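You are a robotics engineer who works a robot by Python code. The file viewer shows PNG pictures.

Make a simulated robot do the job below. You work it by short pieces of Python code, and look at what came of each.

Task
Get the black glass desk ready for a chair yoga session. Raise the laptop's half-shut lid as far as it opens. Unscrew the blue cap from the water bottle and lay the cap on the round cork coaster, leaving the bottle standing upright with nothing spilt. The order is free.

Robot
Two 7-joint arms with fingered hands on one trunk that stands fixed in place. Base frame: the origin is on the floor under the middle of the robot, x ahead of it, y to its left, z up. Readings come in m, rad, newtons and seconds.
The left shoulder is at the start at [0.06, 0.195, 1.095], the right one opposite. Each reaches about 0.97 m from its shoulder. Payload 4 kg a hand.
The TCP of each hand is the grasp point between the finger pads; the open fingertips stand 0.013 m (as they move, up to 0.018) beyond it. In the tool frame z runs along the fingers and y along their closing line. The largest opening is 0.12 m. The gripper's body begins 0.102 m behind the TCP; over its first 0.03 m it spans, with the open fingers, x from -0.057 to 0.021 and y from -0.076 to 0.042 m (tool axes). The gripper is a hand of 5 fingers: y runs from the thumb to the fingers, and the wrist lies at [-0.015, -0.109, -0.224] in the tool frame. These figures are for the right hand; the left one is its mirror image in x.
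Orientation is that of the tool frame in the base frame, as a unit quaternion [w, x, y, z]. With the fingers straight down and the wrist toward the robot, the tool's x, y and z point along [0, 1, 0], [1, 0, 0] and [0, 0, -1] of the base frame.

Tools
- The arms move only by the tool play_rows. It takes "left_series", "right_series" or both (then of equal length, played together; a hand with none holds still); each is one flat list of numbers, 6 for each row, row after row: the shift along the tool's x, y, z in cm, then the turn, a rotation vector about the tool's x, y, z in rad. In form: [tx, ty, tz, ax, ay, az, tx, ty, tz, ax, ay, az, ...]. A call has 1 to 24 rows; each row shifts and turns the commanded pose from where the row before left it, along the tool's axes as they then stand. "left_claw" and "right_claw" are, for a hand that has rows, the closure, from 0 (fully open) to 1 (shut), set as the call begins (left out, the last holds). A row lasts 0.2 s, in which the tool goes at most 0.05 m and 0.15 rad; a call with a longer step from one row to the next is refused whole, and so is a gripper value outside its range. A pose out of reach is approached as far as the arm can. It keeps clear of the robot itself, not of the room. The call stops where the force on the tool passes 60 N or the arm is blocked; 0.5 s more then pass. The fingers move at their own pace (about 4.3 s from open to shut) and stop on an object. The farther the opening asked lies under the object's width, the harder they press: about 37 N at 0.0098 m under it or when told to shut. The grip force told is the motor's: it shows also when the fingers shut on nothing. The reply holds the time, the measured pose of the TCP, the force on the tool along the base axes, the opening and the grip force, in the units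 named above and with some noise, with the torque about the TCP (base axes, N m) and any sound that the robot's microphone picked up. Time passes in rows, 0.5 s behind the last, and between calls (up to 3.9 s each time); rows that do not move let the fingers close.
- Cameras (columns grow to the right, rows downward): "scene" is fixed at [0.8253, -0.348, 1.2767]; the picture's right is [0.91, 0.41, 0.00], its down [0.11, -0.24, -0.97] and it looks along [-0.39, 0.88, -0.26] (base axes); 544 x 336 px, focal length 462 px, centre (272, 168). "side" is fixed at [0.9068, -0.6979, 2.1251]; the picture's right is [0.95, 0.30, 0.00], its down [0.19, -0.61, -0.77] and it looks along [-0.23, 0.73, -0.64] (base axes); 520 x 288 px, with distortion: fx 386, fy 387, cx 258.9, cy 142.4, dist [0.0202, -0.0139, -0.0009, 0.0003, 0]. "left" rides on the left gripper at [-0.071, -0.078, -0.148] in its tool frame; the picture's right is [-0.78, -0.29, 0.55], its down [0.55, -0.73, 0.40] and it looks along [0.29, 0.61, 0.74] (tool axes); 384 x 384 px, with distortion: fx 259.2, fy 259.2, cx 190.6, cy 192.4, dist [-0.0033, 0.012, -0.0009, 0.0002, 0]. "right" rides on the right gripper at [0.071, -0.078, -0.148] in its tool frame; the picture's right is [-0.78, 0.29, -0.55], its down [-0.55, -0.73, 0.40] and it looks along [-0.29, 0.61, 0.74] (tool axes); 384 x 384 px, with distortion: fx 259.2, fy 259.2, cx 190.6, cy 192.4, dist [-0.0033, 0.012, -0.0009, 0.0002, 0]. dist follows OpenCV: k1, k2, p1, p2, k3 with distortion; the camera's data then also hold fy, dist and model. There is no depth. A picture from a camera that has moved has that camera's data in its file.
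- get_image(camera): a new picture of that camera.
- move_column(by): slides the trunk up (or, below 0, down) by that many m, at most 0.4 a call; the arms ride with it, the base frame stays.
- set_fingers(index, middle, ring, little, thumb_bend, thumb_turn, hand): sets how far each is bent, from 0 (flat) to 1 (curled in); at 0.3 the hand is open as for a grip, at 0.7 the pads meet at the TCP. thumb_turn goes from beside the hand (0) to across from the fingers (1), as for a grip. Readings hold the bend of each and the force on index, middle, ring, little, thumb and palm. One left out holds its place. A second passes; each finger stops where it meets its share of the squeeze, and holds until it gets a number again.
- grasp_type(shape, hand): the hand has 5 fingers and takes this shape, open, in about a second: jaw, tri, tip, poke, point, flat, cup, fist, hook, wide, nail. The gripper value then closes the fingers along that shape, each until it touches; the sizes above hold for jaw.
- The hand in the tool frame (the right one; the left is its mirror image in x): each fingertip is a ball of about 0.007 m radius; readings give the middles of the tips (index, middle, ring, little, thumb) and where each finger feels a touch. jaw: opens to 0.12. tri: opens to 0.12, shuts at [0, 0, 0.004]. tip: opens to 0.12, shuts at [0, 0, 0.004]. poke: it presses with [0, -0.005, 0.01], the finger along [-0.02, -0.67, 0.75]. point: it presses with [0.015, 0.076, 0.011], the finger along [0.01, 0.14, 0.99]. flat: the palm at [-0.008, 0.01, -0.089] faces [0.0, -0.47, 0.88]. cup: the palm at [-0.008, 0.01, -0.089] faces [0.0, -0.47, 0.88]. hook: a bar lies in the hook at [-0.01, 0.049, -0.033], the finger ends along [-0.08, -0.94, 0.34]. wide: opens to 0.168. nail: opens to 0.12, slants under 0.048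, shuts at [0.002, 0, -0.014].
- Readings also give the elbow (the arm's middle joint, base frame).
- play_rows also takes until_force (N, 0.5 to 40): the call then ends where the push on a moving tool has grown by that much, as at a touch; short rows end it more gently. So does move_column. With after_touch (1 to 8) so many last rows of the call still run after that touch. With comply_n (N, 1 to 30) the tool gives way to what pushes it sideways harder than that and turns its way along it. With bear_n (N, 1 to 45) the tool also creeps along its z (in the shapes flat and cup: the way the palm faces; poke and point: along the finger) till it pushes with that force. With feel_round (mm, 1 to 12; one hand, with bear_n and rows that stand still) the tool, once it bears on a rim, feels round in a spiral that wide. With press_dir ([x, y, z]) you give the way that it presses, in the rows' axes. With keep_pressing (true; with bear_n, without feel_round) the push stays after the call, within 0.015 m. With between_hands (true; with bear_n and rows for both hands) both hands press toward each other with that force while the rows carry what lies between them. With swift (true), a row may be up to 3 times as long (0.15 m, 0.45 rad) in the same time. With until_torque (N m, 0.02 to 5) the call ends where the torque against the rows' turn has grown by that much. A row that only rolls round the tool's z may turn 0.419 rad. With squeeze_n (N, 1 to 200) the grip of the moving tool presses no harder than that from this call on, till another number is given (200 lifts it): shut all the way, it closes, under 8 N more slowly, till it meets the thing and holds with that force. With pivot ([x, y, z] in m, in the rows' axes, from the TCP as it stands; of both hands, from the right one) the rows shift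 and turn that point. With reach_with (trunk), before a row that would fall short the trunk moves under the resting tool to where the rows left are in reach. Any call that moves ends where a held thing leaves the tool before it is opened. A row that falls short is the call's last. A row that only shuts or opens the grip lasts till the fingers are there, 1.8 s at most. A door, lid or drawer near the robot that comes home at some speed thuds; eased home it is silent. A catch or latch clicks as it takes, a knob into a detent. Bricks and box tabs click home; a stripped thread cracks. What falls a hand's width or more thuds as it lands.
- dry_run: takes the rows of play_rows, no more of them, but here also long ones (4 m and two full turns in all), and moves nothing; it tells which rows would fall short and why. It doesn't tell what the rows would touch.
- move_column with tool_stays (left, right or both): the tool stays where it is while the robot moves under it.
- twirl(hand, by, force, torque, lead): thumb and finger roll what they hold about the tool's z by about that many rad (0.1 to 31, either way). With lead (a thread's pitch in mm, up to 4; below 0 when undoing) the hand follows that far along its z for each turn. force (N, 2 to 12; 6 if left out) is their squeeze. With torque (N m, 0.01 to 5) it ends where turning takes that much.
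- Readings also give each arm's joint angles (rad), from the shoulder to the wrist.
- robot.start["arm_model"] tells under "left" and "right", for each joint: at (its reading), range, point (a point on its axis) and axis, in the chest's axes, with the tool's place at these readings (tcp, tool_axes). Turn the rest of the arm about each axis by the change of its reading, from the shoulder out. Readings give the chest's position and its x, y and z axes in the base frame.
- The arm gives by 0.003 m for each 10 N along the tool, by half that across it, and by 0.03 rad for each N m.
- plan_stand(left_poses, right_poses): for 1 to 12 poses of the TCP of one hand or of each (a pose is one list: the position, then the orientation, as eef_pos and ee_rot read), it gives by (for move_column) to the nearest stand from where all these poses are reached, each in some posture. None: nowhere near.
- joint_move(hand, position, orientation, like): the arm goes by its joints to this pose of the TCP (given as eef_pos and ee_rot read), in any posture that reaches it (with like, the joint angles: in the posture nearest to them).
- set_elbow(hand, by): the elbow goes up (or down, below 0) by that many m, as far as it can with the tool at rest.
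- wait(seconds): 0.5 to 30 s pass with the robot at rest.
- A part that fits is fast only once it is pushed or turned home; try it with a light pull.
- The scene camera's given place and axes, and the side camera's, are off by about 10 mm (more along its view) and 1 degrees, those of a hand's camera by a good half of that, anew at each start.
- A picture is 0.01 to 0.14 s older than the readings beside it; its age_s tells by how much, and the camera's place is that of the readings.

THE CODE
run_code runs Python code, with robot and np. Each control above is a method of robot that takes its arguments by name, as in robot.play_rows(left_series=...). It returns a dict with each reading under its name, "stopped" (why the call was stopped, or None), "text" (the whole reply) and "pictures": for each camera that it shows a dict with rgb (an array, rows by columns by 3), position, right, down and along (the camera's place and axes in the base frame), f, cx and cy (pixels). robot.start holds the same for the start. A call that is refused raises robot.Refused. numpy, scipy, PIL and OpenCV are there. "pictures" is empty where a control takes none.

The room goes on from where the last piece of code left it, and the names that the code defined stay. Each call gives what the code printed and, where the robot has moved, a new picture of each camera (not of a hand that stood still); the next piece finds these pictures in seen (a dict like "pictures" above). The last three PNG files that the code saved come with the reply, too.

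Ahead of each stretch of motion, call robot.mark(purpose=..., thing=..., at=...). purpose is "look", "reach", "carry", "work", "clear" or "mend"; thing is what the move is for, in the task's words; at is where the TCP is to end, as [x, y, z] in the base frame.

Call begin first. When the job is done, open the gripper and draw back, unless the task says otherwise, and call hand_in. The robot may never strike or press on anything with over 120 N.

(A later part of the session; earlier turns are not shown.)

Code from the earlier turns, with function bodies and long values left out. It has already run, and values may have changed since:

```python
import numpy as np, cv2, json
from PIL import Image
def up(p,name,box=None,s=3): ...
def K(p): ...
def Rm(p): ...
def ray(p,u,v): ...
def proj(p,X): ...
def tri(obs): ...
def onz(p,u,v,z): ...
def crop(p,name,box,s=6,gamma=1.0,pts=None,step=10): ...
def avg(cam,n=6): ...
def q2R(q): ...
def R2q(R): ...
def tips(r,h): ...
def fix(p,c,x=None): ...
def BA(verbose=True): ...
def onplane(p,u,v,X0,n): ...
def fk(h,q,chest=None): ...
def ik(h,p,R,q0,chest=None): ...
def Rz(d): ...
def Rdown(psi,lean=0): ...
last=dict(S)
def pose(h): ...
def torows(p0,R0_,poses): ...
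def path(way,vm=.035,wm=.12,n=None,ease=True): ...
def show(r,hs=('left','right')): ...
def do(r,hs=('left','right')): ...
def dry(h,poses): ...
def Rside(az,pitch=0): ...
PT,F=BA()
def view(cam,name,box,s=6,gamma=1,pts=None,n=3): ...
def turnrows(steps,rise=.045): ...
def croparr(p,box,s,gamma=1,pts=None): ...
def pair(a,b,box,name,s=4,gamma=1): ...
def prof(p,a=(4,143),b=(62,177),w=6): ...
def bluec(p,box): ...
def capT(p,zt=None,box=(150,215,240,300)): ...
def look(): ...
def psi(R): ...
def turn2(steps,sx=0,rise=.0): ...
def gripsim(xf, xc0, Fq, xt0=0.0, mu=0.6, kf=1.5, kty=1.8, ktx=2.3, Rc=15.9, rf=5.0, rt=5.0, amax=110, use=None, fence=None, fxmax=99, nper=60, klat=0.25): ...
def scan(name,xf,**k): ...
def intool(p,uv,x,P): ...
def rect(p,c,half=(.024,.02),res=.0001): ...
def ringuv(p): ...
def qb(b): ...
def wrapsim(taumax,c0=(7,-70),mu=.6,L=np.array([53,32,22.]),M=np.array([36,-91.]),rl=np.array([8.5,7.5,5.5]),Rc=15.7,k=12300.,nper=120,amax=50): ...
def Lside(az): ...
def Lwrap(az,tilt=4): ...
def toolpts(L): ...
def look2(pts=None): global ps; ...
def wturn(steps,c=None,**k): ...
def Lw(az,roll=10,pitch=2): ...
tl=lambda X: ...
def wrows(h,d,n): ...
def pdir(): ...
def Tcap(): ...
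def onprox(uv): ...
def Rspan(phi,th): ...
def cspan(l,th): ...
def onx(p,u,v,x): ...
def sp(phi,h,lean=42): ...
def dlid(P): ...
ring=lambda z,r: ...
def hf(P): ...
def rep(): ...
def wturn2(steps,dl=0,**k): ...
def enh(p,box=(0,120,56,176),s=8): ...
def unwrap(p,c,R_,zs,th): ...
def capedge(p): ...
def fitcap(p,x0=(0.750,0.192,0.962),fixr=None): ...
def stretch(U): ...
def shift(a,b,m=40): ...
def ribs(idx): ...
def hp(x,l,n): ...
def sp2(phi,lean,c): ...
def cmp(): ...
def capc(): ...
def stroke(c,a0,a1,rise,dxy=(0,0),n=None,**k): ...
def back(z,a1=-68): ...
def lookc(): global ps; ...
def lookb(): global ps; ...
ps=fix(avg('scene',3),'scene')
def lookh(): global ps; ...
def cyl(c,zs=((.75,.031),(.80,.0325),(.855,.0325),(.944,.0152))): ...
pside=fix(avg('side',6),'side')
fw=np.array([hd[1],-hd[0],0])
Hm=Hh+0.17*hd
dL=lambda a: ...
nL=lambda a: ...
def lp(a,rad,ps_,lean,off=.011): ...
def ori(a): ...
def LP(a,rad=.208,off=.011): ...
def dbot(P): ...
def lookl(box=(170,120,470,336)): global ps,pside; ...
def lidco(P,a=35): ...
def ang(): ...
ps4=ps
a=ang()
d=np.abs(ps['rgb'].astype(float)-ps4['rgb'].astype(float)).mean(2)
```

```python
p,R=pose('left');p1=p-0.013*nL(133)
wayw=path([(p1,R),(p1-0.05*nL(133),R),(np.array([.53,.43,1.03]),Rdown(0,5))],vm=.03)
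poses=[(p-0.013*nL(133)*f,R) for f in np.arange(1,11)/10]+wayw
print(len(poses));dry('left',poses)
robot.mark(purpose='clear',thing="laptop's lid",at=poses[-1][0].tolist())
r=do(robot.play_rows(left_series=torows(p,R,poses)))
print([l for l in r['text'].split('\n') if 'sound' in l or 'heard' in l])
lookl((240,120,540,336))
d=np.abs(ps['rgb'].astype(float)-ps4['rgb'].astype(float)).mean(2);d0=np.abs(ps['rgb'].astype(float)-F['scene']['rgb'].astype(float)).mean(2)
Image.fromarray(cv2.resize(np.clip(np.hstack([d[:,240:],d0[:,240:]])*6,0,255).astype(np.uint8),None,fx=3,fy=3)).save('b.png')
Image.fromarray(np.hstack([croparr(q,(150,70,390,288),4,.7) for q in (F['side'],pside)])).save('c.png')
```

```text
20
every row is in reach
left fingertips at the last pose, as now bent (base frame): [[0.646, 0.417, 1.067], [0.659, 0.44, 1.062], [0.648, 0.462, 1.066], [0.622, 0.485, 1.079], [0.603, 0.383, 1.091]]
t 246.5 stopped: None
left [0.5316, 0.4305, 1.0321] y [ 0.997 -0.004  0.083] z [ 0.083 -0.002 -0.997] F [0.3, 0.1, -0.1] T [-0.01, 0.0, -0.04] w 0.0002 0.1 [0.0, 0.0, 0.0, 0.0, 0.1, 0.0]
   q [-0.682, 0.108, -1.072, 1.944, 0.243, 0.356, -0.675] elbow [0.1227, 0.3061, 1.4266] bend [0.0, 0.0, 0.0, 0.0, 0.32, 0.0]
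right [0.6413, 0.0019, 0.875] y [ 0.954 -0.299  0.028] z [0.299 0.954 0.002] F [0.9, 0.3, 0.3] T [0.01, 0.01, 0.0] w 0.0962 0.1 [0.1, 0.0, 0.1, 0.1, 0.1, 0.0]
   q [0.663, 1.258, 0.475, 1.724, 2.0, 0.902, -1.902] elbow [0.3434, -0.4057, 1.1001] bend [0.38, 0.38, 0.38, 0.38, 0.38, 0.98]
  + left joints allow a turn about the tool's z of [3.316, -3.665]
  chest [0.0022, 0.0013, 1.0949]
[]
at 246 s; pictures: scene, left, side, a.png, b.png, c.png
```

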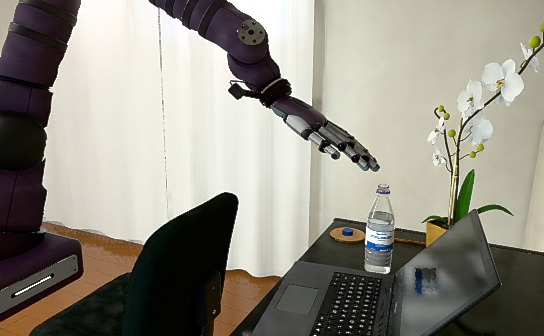

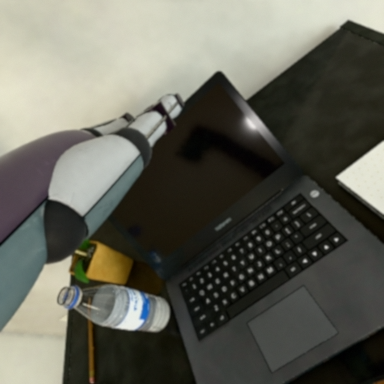

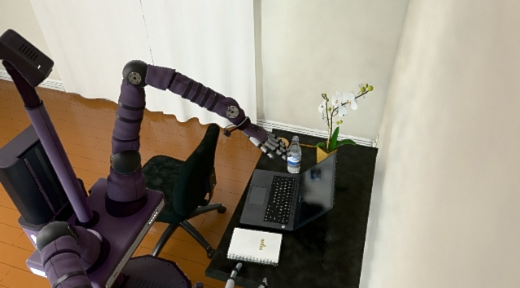

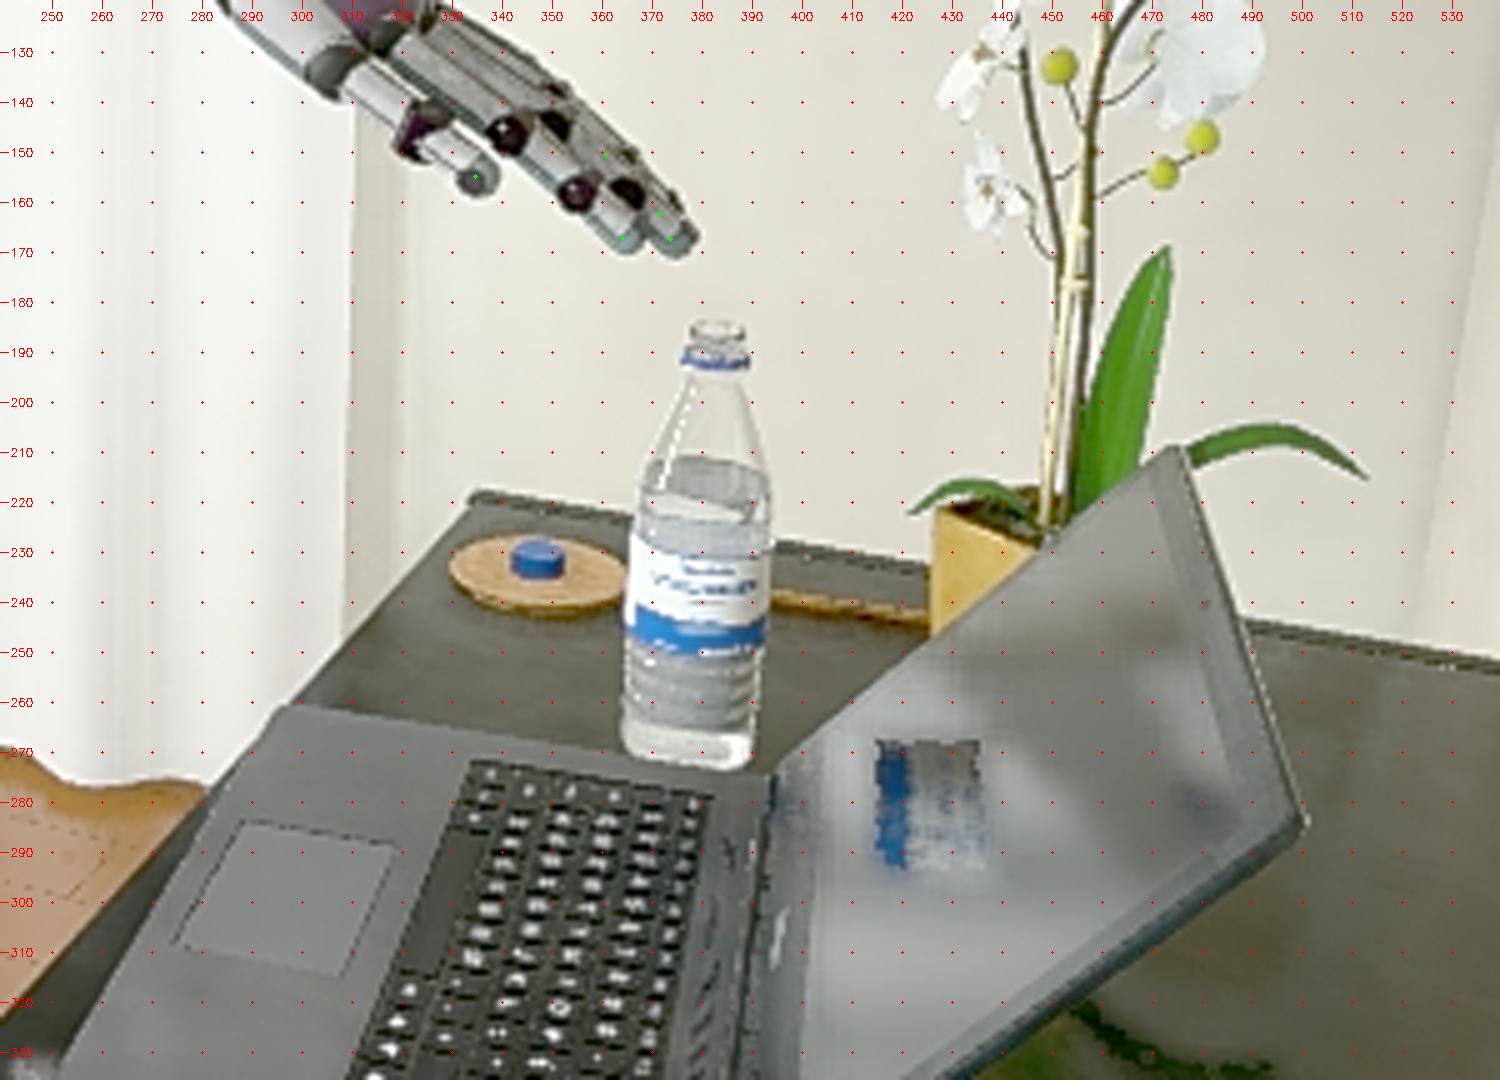

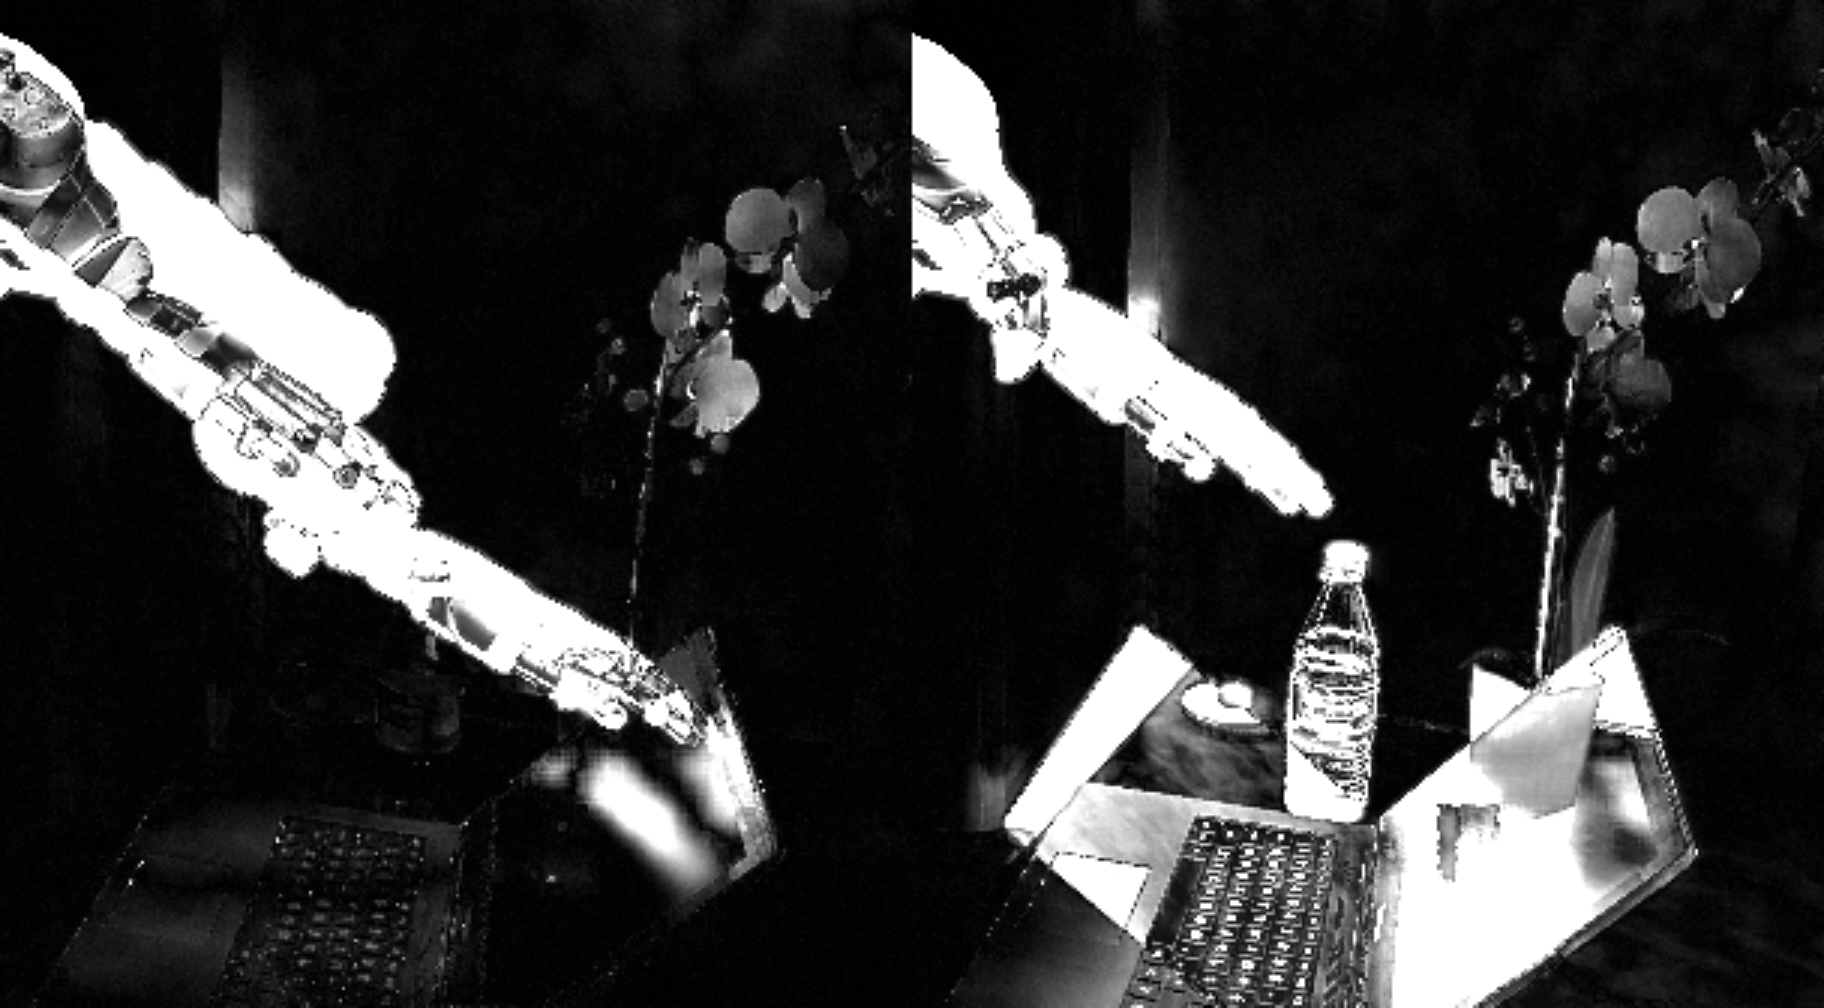

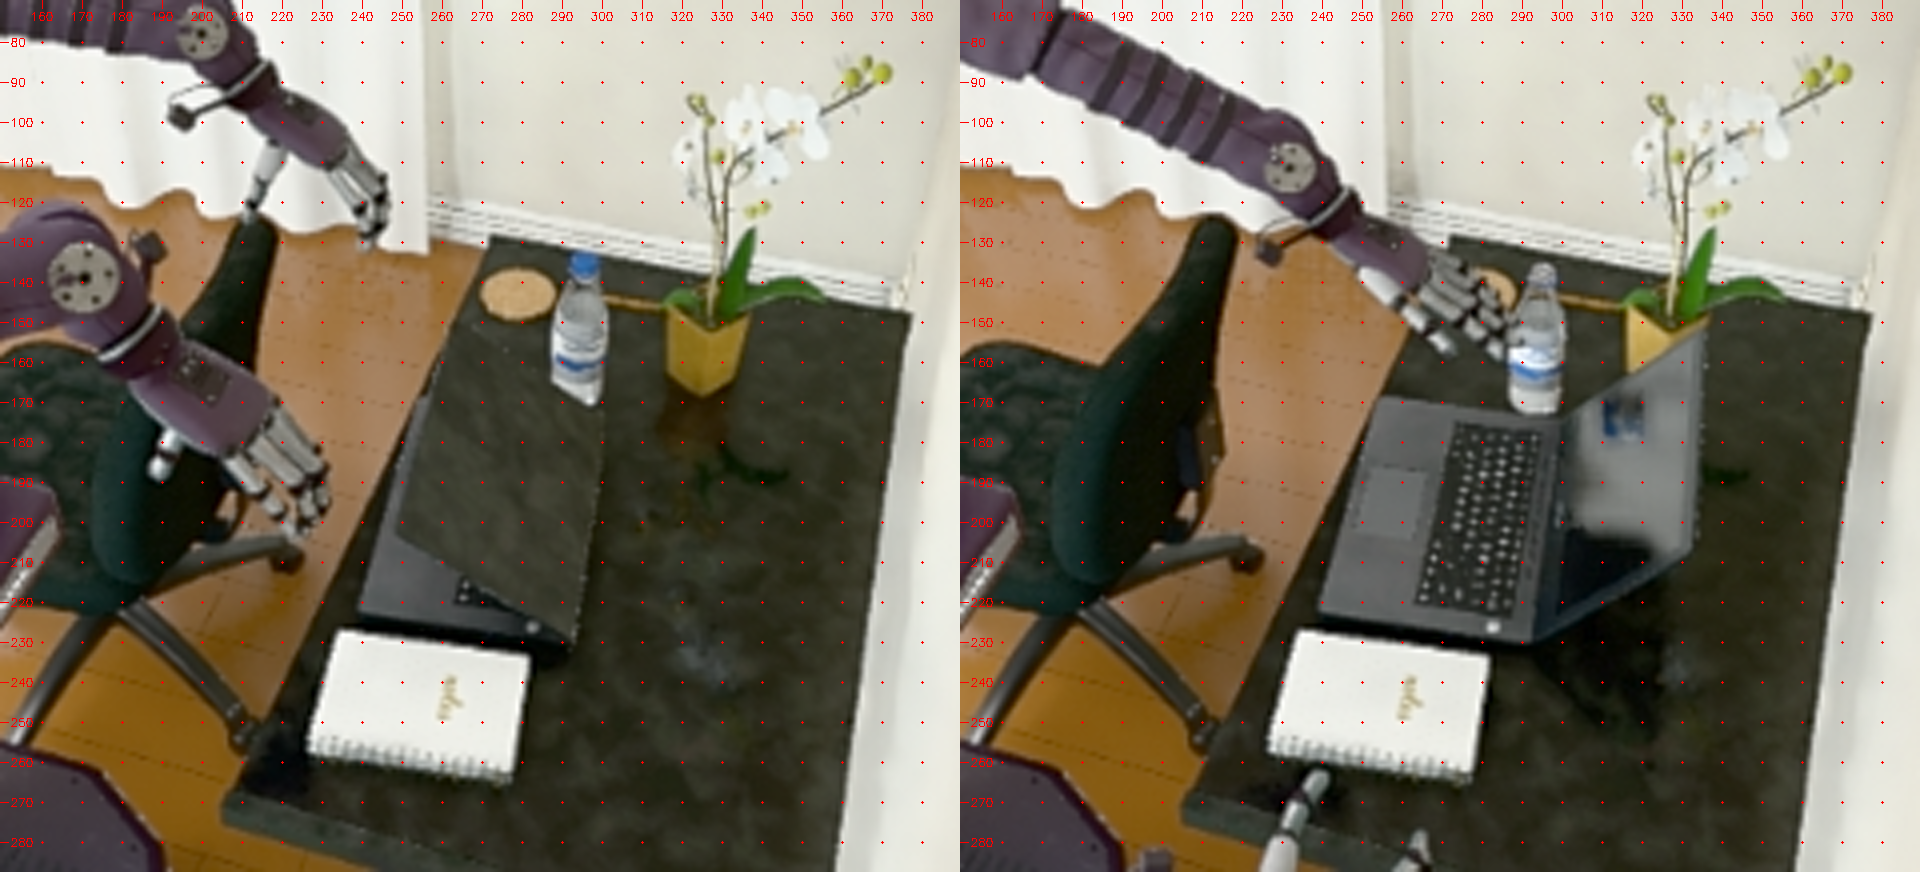

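Request:
hand_in()

```text
Handed in.
```

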